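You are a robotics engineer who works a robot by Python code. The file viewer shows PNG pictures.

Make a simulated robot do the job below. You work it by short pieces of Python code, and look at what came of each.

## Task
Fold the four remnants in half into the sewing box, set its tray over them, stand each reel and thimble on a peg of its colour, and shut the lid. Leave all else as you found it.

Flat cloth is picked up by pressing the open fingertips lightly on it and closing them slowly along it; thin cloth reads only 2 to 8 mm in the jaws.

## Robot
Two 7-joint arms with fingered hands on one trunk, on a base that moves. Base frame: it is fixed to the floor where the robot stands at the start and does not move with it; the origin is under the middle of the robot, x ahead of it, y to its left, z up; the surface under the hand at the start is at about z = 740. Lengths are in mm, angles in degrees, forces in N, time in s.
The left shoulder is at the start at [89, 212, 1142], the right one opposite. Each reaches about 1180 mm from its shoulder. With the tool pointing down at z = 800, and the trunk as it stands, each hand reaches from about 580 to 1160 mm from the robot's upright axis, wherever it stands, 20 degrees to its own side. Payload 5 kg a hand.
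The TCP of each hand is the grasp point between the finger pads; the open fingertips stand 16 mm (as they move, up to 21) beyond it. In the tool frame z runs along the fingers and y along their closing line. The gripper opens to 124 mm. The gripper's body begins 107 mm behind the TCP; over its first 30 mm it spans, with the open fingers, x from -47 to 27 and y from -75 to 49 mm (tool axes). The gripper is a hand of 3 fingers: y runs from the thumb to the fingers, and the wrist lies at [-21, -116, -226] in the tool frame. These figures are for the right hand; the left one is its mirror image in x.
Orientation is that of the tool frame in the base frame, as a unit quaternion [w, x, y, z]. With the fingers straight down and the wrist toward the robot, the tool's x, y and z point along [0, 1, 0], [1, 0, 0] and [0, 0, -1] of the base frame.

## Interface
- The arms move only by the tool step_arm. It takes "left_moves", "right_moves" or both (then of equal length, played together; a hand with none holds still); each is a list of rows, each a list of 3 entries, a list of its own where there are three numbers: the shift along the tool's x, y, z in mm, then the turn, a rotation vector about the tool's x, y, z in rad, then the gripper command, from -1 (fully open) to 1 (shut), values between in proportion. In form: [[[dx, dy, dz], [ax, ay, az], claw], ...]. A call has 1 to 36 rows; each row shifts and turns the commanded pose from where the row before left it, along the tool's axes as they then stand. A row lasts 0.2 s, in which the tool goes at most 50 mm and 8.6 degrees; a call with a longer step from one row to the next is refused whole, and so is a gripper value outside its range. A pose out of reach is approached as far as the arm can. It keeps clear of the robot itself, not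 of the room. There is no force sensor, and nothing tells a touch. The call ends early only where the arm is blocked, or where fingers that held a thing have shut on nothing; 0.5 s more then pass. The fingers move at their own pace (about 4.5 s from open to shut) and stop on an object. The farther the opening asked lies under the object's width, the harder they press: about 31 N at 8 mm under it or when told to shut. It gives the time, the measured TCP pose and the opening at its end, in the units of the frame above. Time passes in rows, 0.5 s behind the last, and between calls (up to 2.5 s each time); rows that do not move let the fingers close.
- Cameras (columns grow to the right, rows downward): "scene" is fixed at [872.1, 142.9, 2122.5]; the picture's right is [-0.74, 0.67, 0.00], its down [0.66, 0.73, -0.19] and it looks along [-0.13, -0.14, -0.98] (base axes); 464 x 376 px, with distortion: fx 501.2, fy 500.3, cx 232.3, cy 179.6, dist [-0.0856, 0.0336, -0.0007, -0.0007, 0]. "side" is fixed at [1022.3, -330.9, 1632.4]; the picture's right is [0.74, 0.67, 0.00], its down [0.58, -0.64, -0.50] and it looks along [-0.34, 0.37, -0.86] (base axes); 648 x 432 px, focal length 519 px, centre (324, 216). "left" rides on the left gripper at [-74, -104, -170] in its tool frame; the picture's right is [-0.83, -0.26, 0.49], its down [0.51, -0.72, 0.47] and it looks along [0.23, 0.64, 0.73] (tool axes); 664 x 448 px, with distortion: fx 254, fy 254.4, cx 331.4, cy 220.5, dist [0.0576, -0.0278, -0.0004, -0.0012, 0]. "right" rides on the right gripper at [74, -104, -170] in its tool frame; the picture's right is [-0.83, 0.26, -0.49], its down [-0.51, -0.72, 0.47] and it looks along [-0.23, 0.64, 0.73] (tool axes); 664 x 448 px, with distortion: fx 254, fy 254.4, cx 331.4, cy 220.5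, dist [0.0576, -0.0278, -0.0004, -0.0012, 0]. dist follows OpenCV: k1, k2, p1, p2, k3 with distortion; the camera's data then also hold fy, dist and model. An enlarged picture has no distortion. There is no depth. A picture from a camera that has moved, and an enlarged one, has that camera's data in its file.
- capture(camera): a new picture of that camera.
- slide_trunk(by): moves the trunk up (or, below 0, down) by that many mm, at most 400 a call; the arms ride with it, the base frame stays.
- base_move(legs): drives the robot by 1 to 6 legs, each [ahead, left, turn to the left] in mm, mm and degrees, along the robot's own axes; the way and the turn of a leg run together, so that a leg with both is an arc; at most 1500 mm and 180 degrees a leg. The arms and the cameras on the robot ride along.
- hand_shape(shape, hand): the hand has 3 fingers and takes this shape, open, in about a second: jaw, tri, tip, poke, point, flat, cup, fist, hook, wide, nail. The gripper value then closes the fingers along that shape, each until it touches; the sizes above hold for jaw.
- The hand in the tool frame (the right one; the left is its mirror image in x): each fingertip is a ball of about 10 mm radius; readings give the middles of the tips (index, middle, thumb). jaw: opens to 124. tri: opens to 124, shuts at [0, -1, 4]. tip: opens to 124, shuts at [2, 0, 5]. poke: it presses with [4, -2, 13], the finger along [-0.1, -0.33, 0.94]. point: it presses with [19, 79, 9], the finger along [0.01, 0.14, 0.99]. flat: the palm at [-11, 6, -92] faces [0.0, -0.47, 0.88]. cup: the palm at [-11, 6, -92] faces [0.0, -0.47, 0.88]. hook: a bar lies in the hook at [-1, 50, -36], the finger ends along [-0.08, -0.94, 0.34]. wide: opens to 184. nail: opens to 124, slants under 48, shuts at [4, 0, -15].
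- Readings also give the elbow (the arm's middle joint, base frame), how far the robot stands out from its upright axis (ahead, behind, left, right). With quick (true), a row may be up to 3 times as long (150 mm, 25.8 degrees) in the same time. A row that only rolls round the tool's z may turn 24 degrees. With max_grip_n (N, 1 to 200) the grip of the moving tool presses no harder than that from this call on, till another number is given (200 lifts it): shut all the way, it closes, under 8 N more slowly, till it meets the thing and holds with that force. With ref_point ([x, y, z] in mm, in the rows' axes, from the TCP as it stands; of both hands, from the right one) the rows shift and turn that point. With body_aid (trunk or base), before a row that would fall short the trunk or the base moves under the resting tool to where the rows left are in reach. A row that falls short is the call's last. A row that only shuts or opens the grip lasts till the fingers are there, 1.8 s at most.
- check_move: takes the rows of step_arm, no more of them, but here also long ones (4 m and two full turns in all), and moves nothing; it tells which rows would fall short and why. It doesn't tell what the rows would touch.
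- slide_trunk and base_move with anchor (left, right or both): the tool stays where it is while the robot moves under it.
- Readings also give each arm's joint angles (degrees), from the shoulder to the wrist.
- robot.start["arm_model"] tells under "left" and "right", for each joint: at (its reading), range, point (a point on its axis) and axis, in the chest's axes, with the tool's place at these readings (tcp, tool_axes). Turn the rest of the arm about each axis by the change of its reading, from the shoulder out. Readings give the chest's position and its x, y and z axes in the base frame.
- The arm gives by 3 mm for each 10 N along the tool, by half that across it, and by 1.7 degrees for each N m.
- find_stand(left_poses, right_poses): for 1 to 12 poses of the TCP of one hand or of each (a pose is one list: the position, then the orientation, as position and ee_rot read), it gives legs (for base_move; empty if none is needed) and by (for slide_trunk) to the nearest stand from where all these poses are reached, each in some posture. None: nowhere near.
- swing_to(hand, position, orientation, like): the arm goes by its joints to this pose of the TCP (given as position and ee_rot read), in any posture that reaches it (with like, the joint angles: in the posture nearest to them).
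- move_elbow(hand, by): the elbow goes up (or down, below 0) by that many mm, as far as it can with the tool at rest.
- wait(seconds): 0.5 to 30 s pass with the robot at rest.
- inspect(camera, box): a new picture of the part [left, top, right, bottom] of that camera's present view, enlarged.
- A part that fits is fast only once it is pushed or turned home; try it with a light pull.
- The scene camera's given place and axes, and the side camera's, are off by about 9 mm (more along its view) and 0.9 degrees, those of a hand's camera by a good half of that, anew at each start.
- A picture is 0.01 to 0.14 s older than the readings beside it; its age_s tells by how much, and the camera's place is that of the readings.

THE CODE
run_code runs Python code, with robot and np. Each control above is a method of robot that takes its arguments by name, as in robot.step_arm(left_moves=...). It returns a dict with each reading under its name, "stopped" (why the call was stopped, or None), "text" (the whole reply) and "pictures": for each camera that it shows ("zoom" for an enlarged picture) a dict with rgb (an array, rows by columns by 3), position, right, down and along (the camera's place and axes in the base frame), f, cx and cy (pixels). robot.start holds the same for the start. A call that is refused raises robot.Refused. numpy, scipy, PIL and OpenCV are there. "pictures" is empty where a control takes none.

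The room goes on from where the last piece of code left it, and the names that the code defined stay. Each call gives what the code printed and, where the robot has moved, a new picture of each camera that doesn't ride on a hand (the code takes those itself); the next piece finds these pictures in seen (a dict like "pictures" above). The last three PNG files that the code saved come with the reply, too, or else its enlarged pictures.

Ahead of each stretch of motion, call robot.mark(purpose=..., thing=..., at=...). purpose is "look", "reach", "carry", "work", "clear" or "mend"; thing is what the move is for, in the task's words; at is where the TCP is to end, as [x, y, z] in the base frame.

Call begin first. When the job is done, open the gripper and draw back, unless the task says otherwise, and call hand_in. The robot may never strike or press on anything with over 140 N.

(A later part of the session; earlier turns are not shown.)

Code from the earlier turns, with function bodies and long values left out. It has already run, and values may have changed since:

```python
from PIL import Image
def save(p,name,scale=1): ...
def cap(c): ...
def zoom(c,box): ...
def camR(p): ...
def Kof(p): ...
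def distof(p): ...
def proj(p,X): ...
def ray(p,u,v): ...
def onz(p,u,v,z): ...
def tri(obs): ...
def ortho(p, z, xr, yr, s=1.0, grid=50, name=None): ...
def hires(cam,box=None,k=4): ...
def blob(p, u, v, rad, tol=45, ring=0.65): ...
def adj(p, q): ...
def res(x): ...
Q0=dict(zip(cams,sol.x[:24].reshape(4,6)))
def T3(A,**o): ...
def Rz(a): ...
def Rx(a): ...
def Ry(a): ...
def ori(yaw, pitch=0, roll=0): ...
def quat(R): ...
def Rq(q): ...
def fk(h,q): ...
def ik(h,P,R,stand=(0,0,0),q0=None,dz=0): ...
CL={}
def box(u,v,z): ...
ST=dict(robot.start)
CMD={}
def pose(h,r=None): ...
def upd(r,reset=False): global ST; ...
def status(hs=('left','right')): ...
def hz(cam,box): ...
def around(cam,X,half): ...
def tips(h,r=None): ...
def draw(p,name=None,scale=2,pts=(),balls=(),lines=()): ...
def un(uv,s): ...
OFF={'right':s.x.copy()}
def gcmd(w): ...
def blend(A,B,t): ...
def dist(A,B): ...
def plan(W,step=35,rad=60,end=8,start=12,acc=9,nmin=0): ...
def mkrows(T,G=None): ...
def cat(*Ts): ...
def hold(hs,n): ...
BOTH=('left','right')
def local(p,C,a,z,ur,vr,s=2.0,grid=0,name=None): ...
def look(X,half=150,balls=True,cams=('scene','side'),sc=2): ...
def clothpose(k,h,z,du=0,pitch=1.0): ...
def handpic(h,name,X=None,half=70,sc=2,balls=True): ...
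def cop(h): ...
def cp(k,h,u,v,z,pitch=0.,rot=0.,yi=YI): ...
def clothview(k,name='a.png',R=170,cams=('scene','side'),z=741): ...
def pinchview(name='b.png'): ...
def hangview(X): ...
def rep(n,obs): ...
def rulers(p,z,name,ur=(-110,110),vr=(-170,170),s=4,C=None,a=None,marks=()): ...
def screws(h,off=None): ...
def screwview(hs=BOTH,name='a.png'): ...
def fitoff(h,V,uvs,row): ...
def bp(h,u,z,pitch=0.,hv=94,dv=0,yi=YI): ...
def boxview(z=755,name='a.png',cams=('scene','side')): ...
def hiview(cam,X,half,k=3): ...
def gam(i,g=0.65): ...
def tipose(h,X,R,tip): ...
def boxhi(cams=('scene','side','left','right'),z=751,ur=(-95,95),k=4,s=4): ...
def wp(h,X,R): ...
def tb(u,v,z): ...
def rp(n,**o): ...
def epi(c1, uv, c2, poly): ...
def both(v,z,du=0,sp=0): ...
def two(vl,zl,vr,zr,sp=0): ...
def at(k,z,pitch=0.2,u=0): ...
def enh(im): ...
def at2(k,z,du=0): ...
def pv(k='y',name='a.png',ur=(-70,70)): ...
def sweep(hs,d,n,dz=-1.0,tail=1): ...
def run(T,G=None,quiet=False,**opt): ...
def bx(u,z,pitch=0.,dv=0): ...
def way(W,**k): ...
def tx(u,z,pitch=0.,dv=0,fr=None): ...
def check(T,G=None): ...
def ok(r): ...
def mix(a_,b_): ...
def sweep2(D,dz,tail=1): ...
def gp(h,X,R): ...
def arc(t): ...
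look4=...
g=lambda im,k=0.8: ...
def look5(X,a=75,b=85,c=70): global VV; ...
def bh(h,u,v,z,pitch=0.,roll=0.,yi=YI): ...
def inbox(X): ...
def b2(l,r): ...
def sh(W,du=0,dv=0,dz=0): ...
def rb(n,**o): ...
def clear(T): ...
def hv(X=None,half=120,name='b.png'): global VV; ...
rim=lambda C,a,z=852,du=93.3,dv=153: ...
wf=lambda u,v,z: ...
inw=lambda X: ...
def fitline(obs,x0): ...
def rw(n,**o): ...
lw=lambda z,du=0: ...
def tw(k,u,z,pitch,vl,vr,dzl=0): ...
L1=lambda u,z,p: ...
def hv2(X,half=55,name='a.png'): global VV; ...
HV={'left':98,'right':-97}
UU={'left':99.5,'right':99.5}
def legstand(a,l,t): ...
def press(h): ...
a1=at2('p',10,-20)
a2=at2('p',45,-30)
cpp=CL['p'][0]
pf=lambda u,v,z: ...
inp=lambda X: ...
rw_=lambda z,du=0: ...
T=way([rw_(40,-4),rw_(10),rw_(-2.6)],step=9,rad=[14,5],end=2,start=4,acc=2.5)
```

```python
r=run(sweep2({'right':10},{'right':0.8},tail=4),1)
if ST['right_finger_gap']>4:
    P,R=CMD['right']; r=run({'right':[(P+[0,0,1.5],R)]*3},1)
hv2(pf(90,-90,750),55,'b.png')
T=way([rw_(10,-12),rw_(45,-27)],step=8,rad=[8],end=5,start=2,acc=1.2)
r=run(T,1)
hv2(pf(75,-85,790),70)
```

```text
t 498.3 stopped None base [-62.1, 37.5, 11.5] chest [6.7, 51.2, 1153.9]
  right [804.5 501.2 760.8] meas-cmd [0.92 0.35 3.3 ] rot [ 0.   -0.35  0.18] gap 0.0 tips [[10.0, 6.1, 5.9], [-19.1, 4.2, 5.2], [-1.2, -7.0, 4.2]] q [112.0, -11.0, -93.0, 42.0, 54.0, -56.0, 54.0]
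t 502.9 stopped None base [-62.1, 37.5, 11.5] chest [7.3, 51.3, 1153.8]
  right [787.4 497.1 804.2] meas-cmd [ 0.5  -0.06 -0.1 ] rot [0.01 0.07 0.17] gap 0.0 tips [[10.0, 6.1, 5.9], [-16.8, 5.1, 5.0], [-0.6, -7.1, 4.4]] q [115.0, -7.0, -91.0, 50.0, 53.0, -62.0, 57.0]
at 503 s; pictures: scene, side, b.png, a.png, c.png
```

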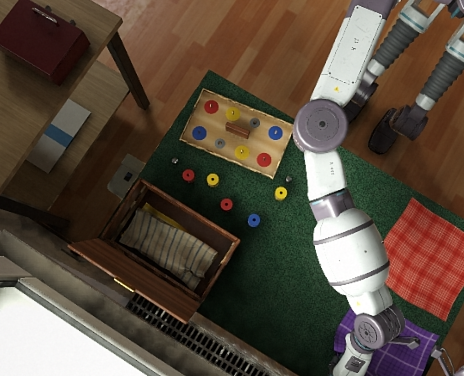

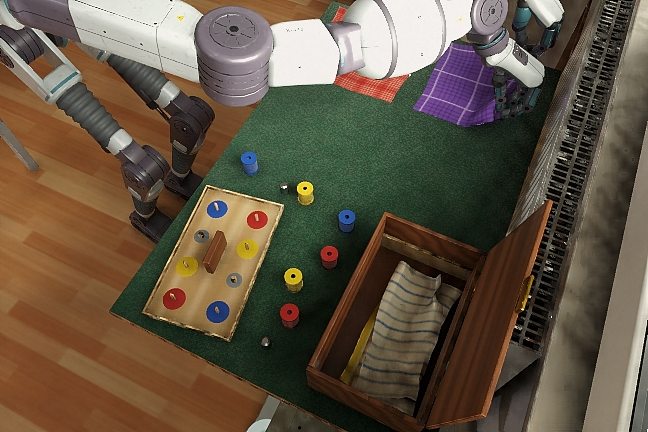

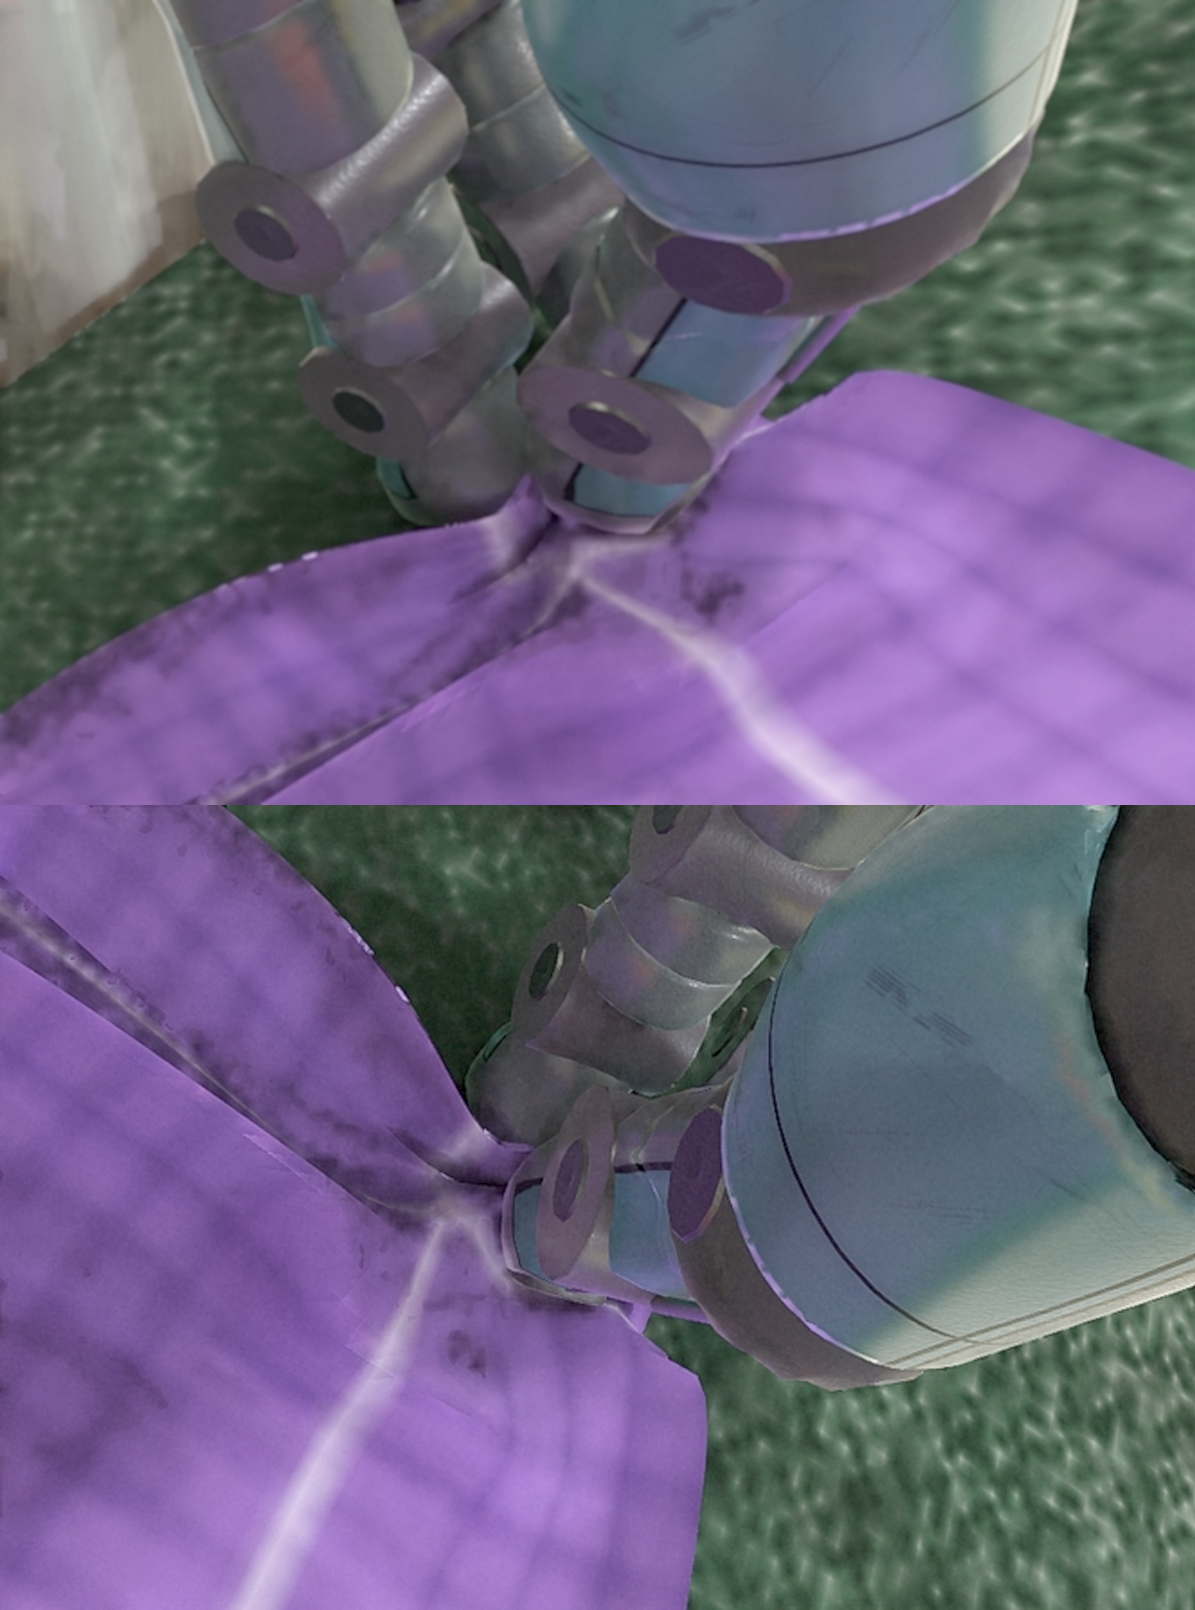

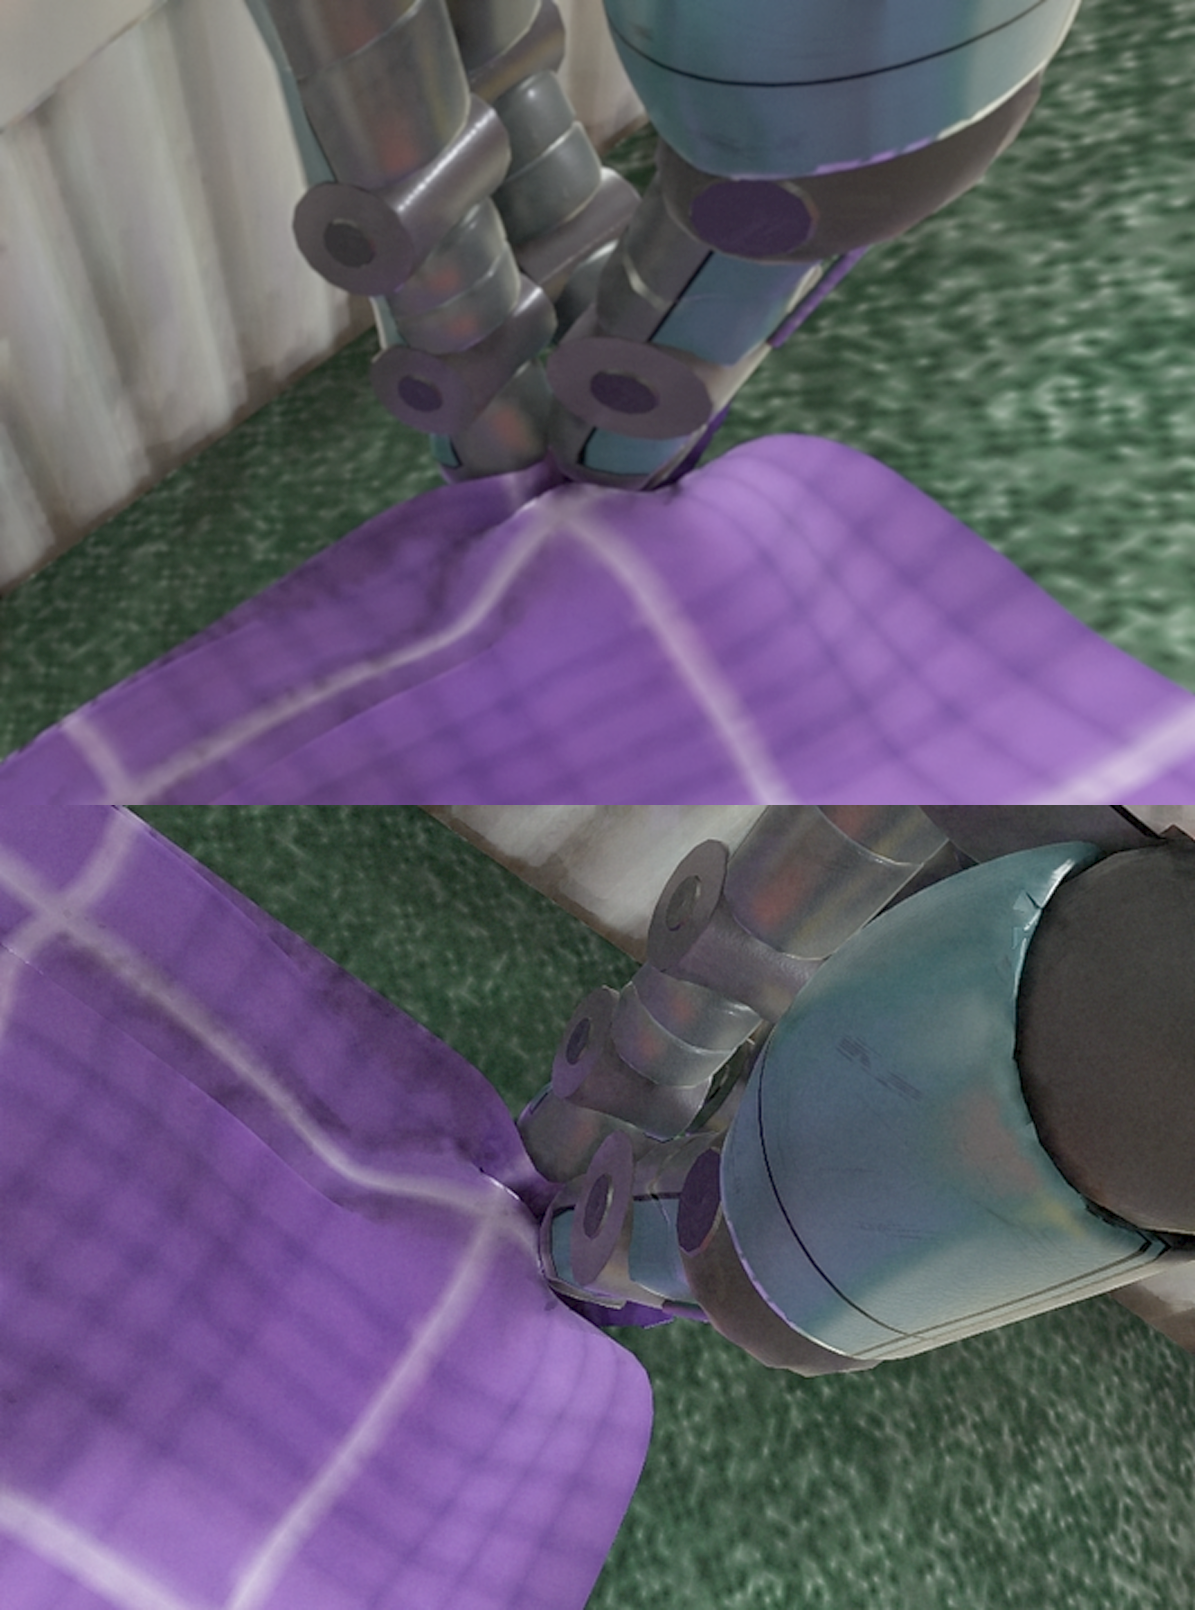

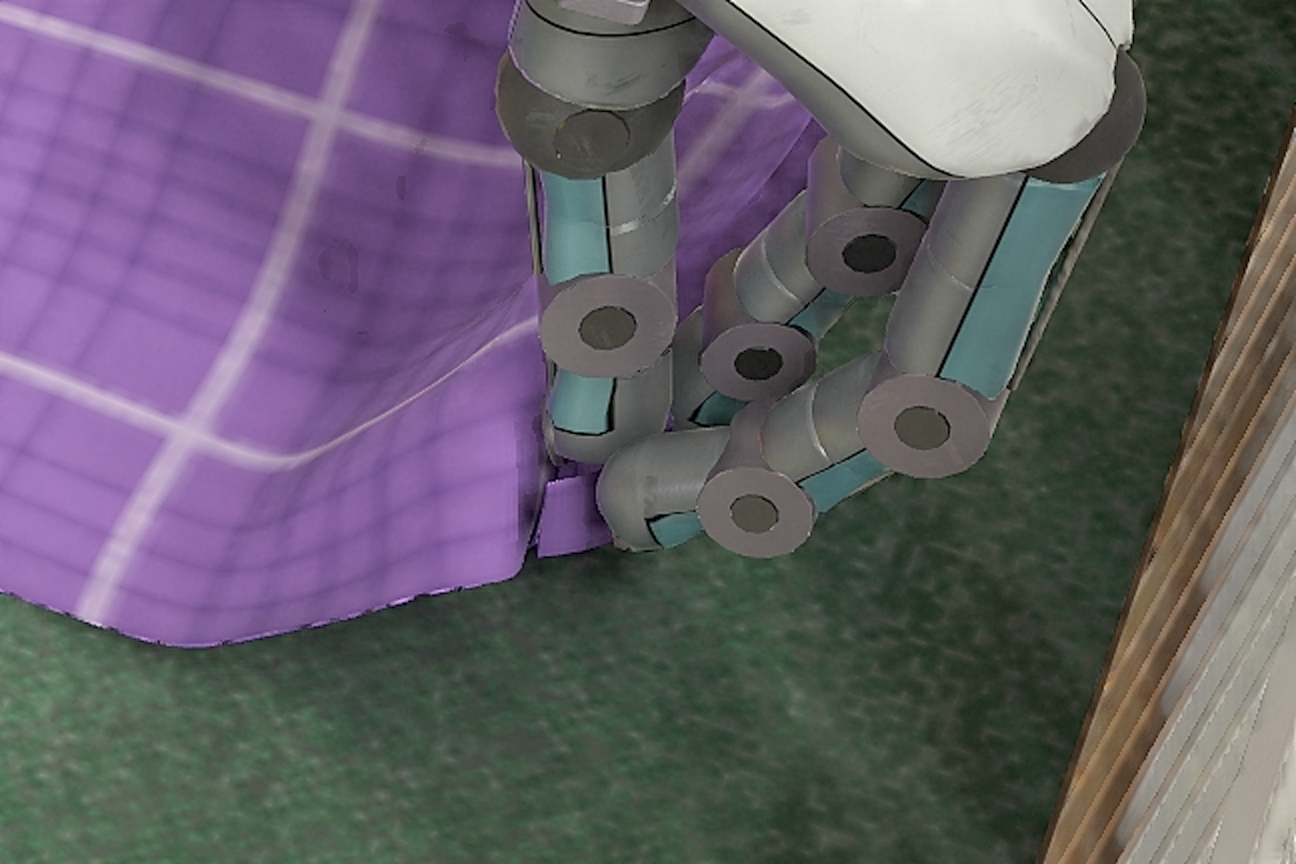

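```python
GO={'left':(4,95),'right':(-1,-95)}; ROLL={'left':0,'right':0}
top=b2((15,1082,14),(15,1082,14))
W=[tw('p',35,870,3,99,-86),tw('p',-25,950,8,100,-89),tw('p',-40,1020,11,70,-120),sh(top,-65,400,-8),top,b2((42,1030,14),(42,1030,14)),b2((45,992,14),(45,992,14))]
T=way(W,step=32,rad=[40,40,50,80,50,20],end=5,start=4,acc=3.2)
print([round(inbox(p[0]+OFF['right'])[1]) for p in T['right']],[round(p[0][2]) for p in T['right']])
robot.mark(purpose='carry',thing='purple remnant',at=list(W[-1]['right'][0]))
if ok(check(T)):
    r=run(T,1)
    look4(box(40,0,850),200)
```

```text
[539, 539, 538, 538, 538, 537, 536, 536, 535, 530, 520, 503, 477, 447, 416, 386, 355, 324, 293, 262, 230, 199, 167, 136, 104, 73, 41, 11, -17, -42, -65, -85, -94, -95, -95, -95, -95, -95, -95, -95] [808, 813, 822, 834, 848, 865, 883, 904, 928, 955, 984, 1010, 1027, 1037, 1046, 1054, 1062, 1068, 1073, 1076, 1077, 1078, 1079, 1079, 1080, 1080, 1081, 1082, 1082, 1083, 1082, 1076, 1062, 1047, 1034, 1022, 1011, 1003, 998, 994]
40 rows: every row is in reach

t 513.6 stopped None base [-62.1, 37.5, 11.5] chest [7.2, 51.5, 1153.8]
  left [924.2  68.4 993.9] meas-cmd [0.51 0.9  0.47] rot [-0.09 -0.12 -0.08] gap 0.8 tips [[-8.9, 14.3, 3.7], [14.8, 7.3, 3.3], [-1.5, -2.0, 2.2]] q [136.0, 5.0, -106.0, 68.0, 58.0, -61.0, 77.0]
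  right [ 983.  -106.   994.5] meas-cmd [ 0.12 -0.06  0.66] rot [ 0.14 -0.31 -0.07] gap 0.0 tips [[10.0, 6.1, 5.9], [-17.2, 4.2, 5.2], [-0.6, -7.1, 4.4]] q [122.0, 50.0, -83.0, 75.0, 73.0, -46.0, 19.0]
at 514 s; pictures: scene, side, a.png, b.png, c.png
```

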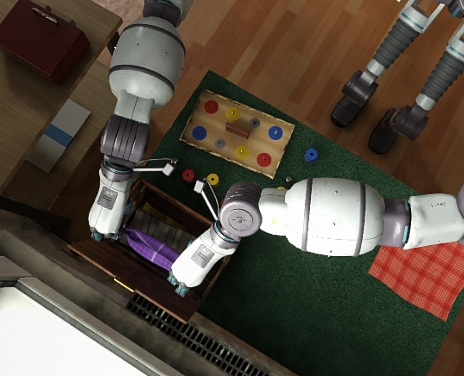

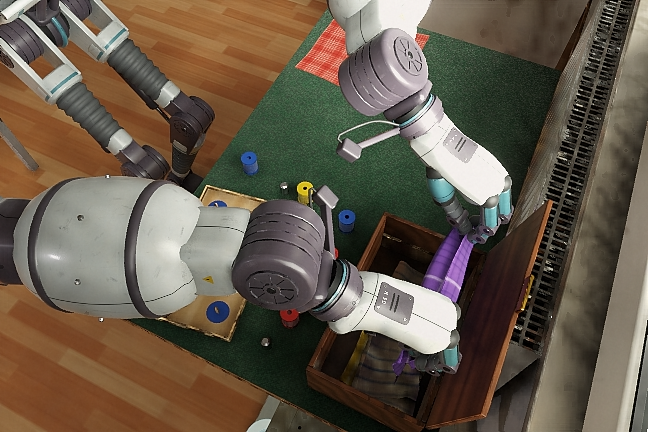

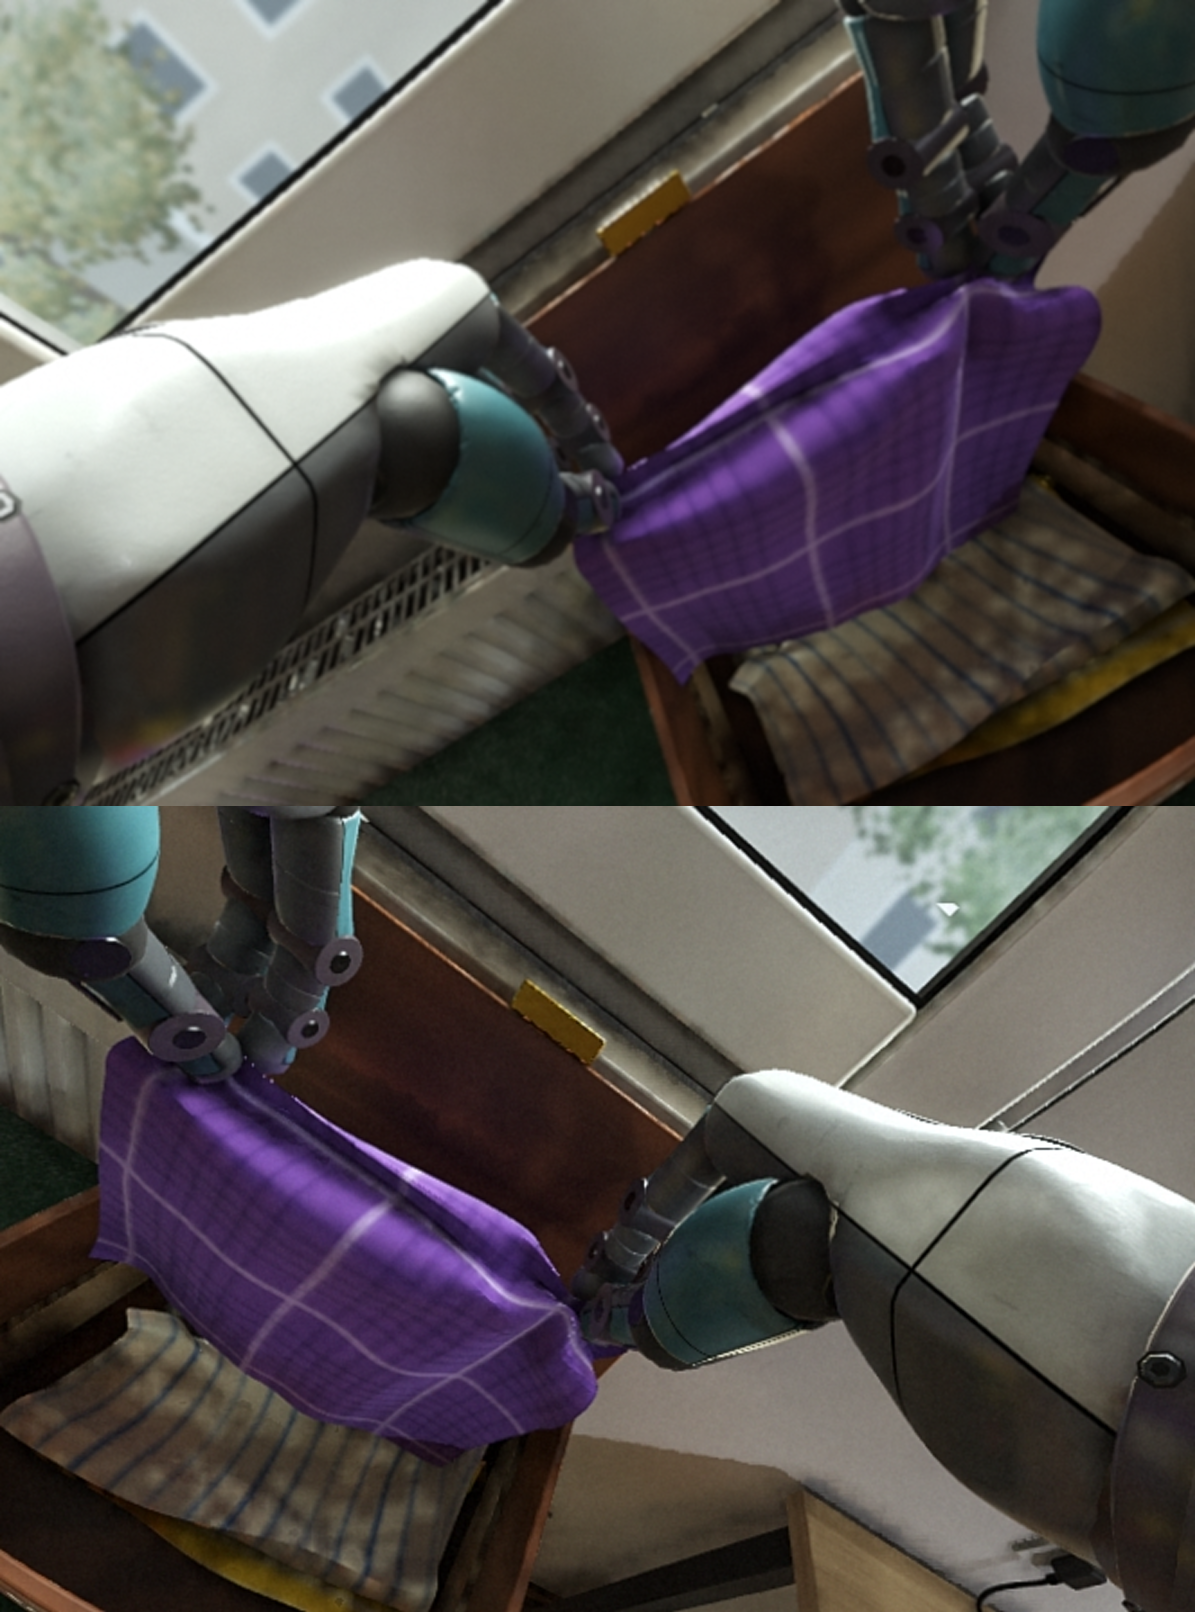

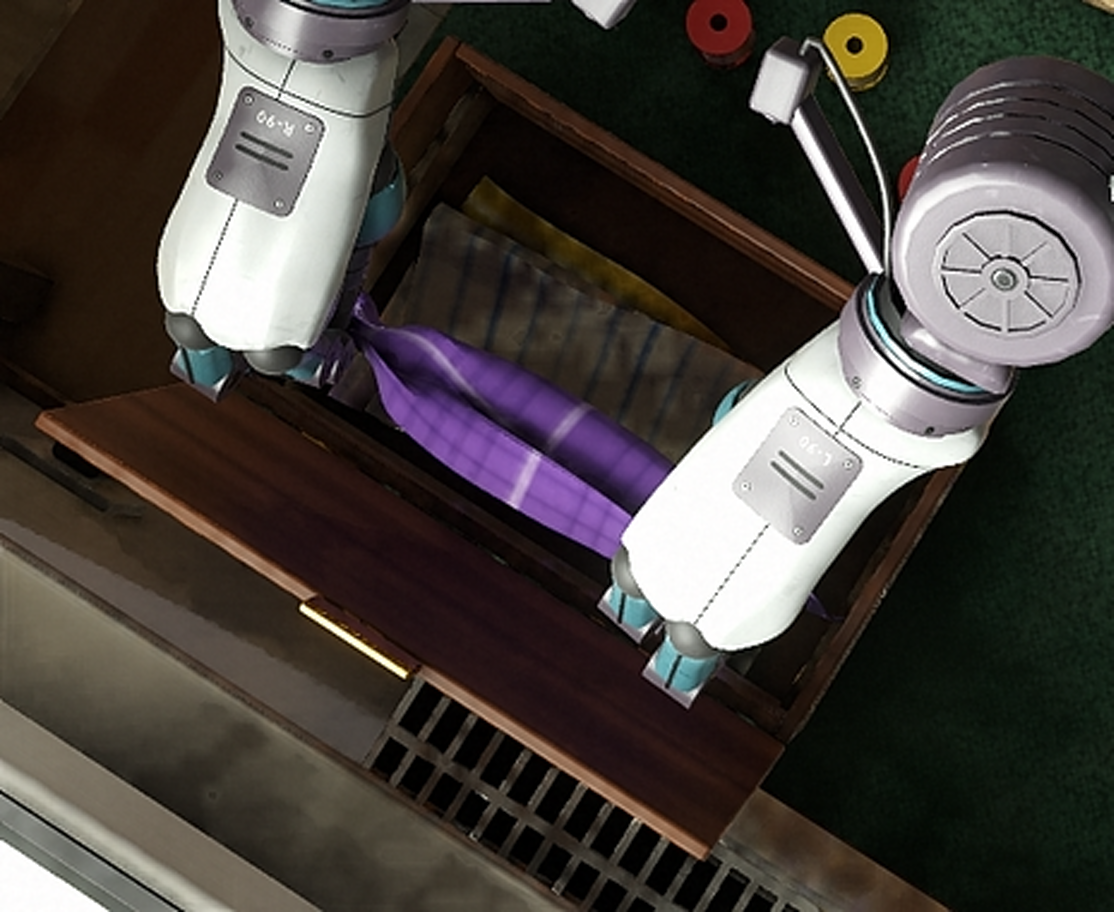

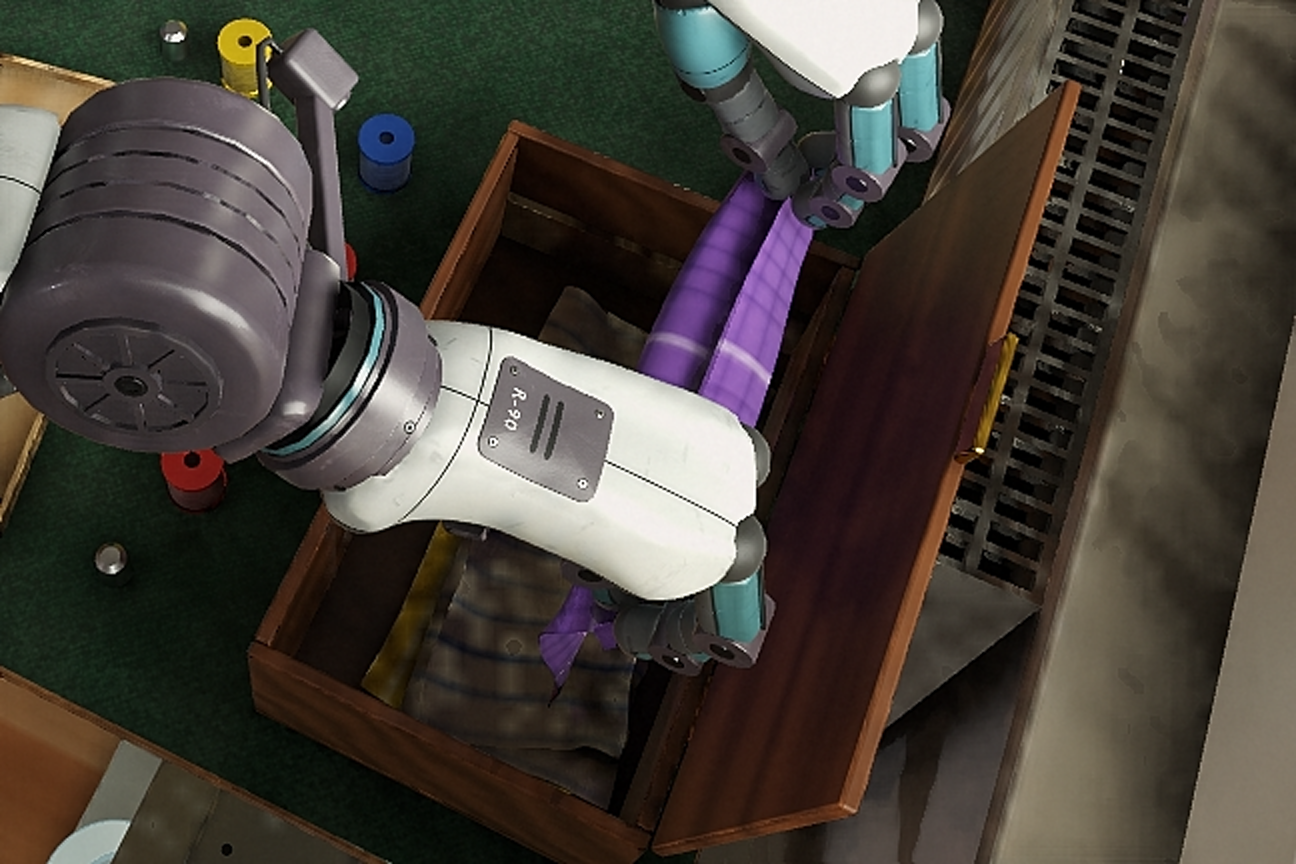

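```python
VV={'left':adj(cap('left'),Q0['left']),'right':adj(cap('right'),Q0['right']),'side':around('side',box(40,0,850),200),'scene':around('scene',box(40,0,850),200)}
_=rb('bottom right',left=un((1018,505),1.8),right=un((445,1467-806),1.8),side=un((549,706),2))
_=rb('bottom left',left=un((683,685),1.8),right=un((89,1256-806),1.8),scene=un((838,618),2.4))
_=rb('mid stripe',left=un((830,627),1.8),right=un((240,1375-806),1.8))
_=rb('right stripe',left=un((947,553),1.8),right=un((375,1437-806),1.8))
Image.fromarray(np.vstack([gam(draw(VV[h],None,1.8)) for h in BOTH])).save('a.png')
```

```text
bottom right [ 39.19 -97.54 788.61] [2.15 3.52 3.05]
bottom left [ 37.93 142.67 810.85] [3.73 2.98 1.06]
mid stripe [ 31.45  41.91 789.24] [1.69 1.69]
right stripe [ 42.65 -48.01 773.15] [2.02 2.02]
at 516 s; pictures: a.png
```

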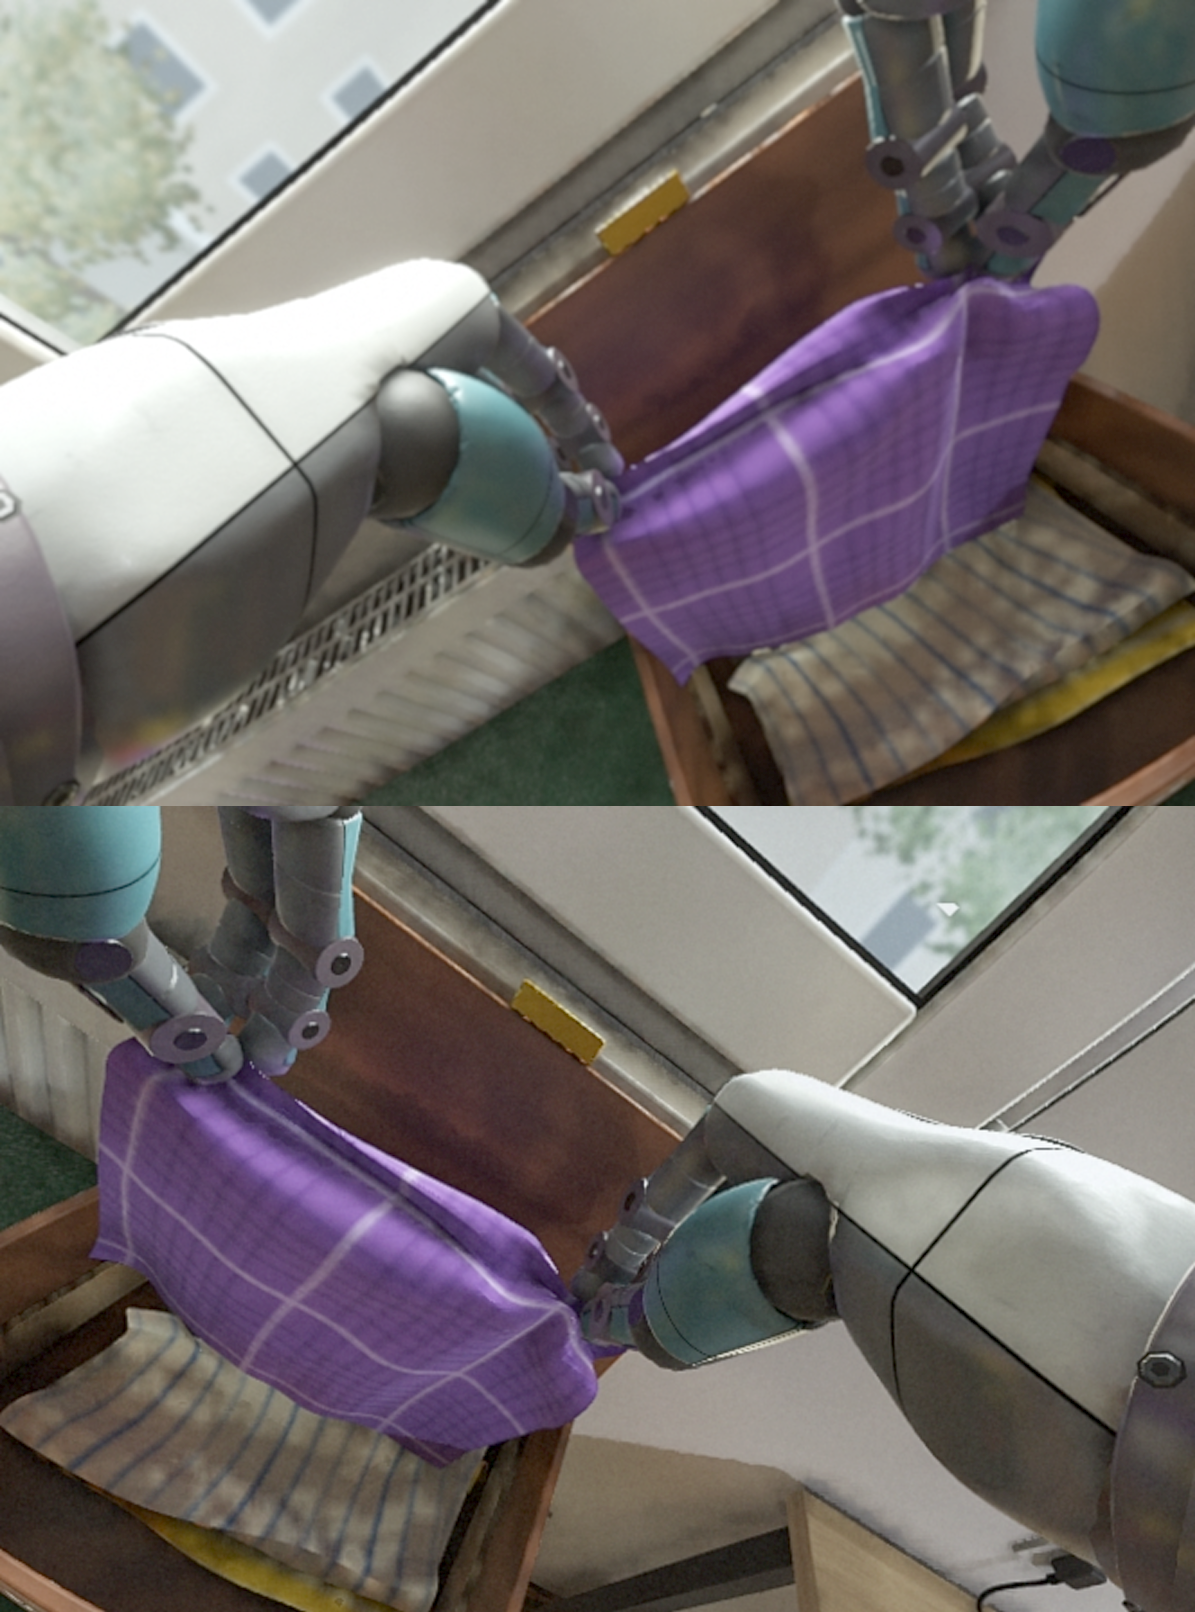

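```python
GO={'left':(4,93),'right':(-1,-97)}
W=[b2((52,965,14),(52,984,14)),b2((55,950,13),(55,969,13)),b2((22,915,8),(22,934,8)),b2((-42,852,0),(-46,868,0)),b2((-38,837,-1),(-44,853,0))]
T=way(W,step=15,rad=[8,6,20,8],end=4,start=4,acc=3.5); clear(T)
robot.mark(purpose='work',thing='purple remnant',at=list(W[-1]['right'][0]))
if ok(check(T)):
    r=run(T,1)
    _=boxview(z=766); hv(box(-10,0,790),150)
```

```text
left front [99, 99, 99, 99, 99, 99, 99, 99, 99, 99, 99, 99, 41, 25, 18, 11, 10, 8] back [99, 99, 99, 99, 99, 99, 99, 99, 99, 99, 99, 99, 101, 102, 105, 103, 97, 93]
right front [99, 99, 99, 99, 99, 99, 99, 99, 99, 99, 99, 99, 99, 99, 99, 20, 19, 18] back [99, 99, 99, 99, 99, 99, 99, 99, 99, 99, 99, 99, 99, 99, 99, 108, 106, 105]
18 rows: every row is in reach

t 520.5 stopped None base [-62.1, 37.5, 11.5] chest [7.4, 51.3, 1153.7]
  left [844.8  42.1 839.3] meas-cmd [ 0.08  0.6  -0.17] rot [ 0.04 -0.26 -0.05] gap 0.8 tips [[-8.9, 14.3, 3.7], [14.8, 7.3, 3.3], [-0.9, -0.8, 2.4]] q [129.0, 5.0, -108.0, 73.0, 64.0, -63.0, 78.0]
  right [ 898.8 -133.2  855.2] meas-cmd [0.5  0.44 0.6 ] rot [-0.19 -0.29 -0.01] gap 0.0 tips [[10.0, 6.1, 5.9], [-17.2, 4.2, 5.2], [-0.6, -7.1, 4.4]] q [116.0, 54.0, -87.0, 83.0, 73.0, -52.0, 22.0]
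at 521 s; pictures: scene, side, a.png, b.png
```

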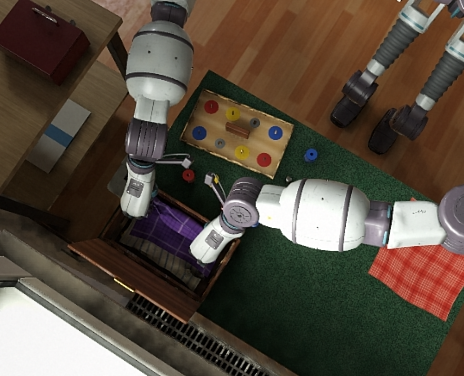

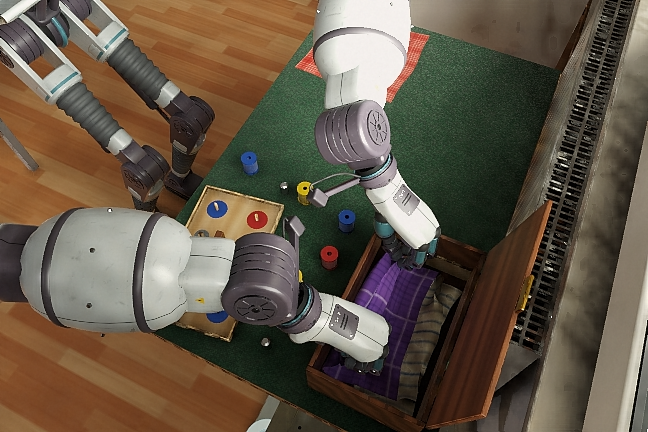

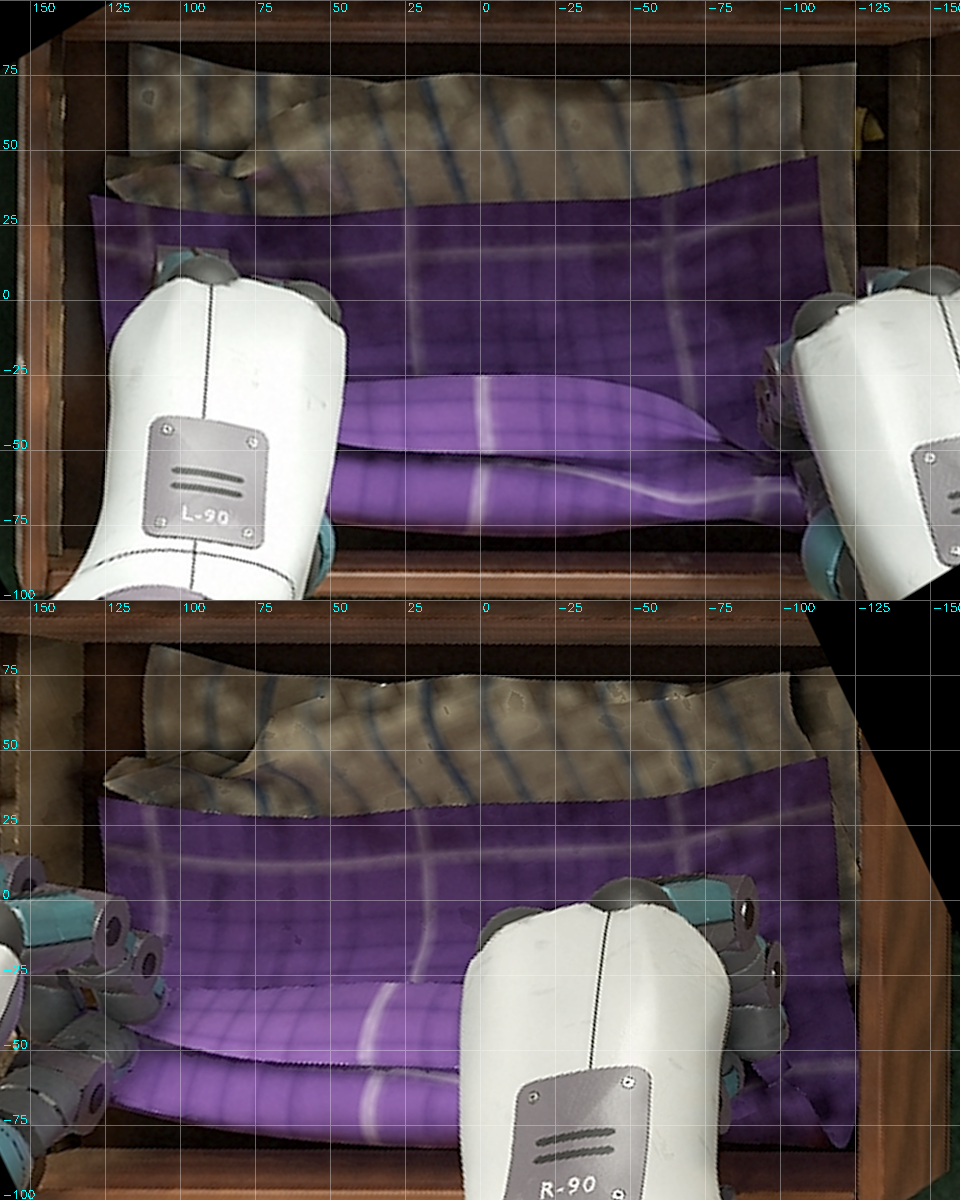

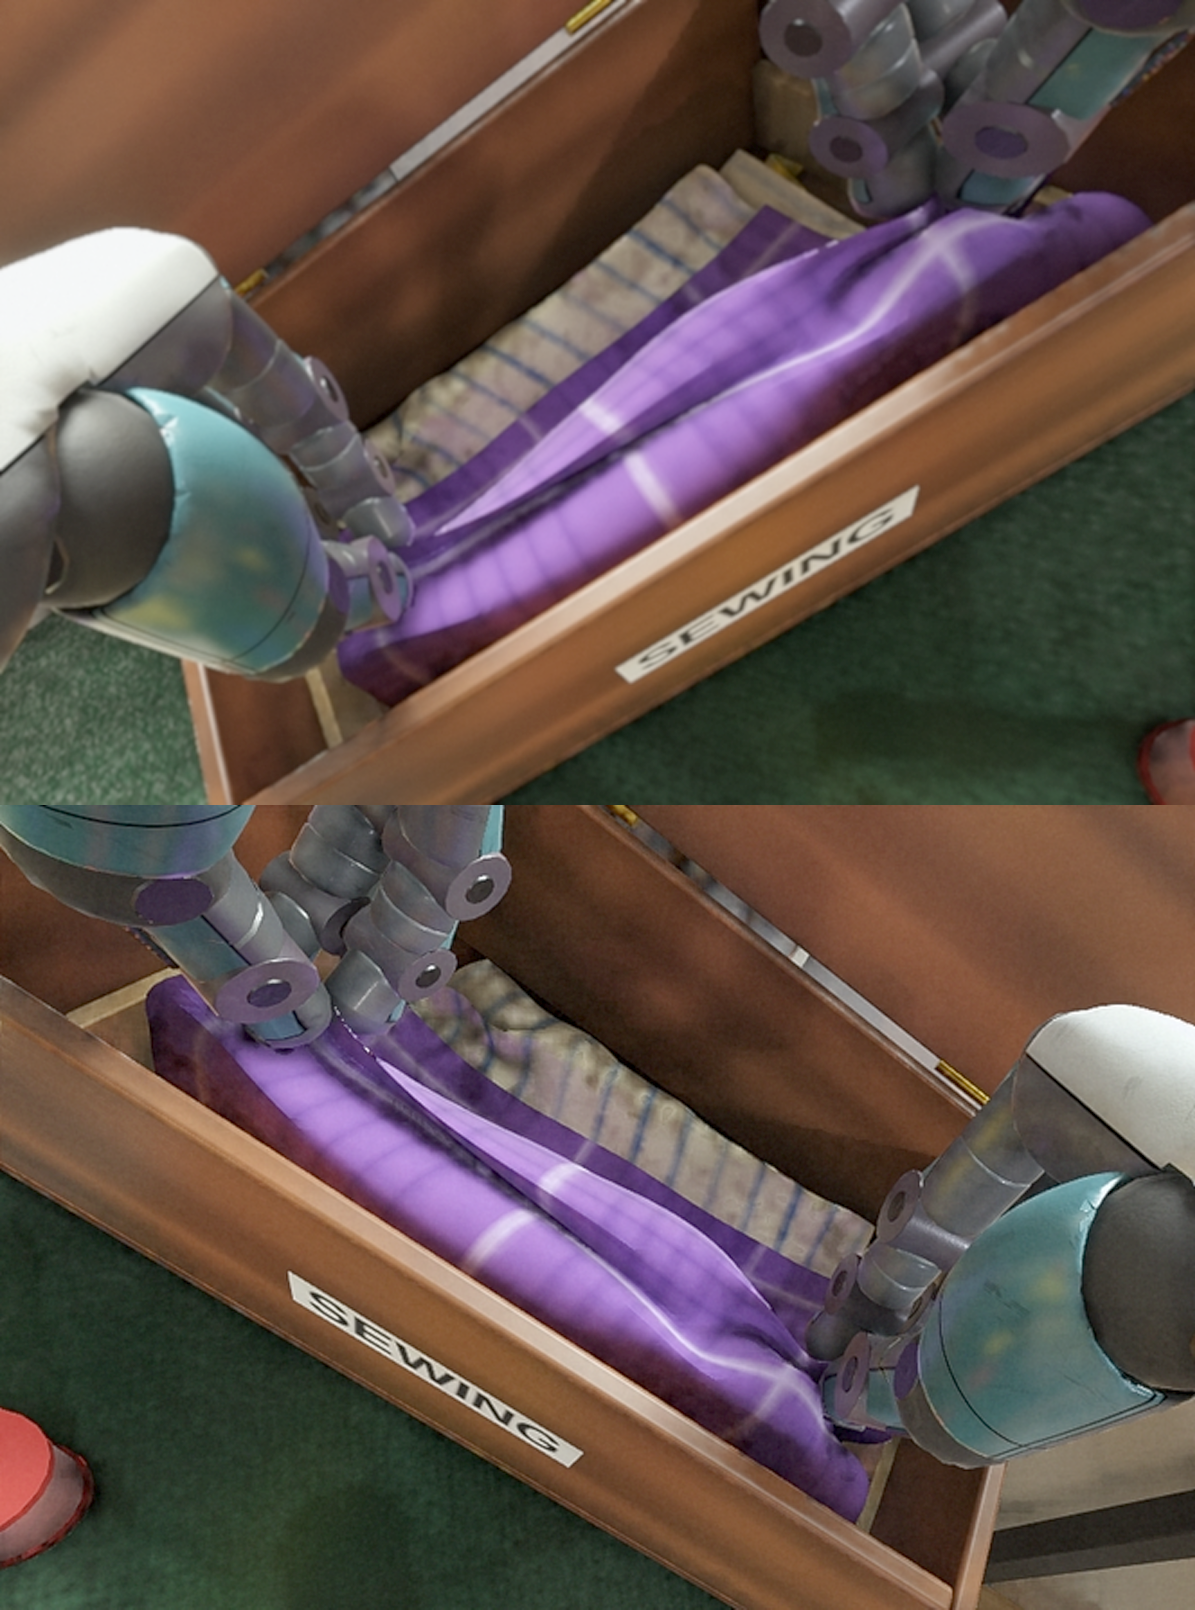

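```python
GO={'left':(4,100),'right':(-1,-91)}
W=[b2((-22,826,0),(-14,838,3)),b2((-7,808,0),(10,815,9)),b2((-1,791,2),(20,793,12))]
T=way(W,step=11,rad=[12,12],end=4,start=4,acc=3.5); clear(T)
r=run(T,1)
_=boxview(z=768); hv(box(5,0,780),130)
```

```text
left front [8, 11, 14, 16, 19, 21, 24, 22, 20, 18, 16] back [91, 86, 79, 72, 65, 57, 50, 43, 42, 41, 40]
right front [22, 23, 30, 32, 36, 37, 40, 36, 30, 30, 30] back [101, 94, 83, 71, 59, 49, 40, 33, 29, 26, 24]
t 523.5 stopped None base [-62.1, 37.5, 11.5] chest [7.6, 51.5, 1153.5]
  left [878.2  59.5 792.7] meas-cmd [ 0.09  0.57 -0.56] rot [-0.06  0.37 -0.3 ] gap 0.8 tips [[-8.9, 14.3, 3.7], [14.8, 7.3, 3.3], [-0.9, -0.8, 2.4]] q [125.0, 4.0, -110.0, 66.0, 60.0, -58.0, 78.0]
  right [ 957.9 -109.3  795.2] meas-cmd [0.1  0.05 0.39] rot [0.01 0.24 0.04] gap 0.0 tips [[10.0, 6.1, 5.9], [-17.2, 4.2, 5.2], [-0.6, -7.1, 4.4]] q [110.0, 50.0, -87.0, 76.0, 64.0, -34.0, 26.0]
at 525 s; pictures: scene, side, a.png, b.png
```

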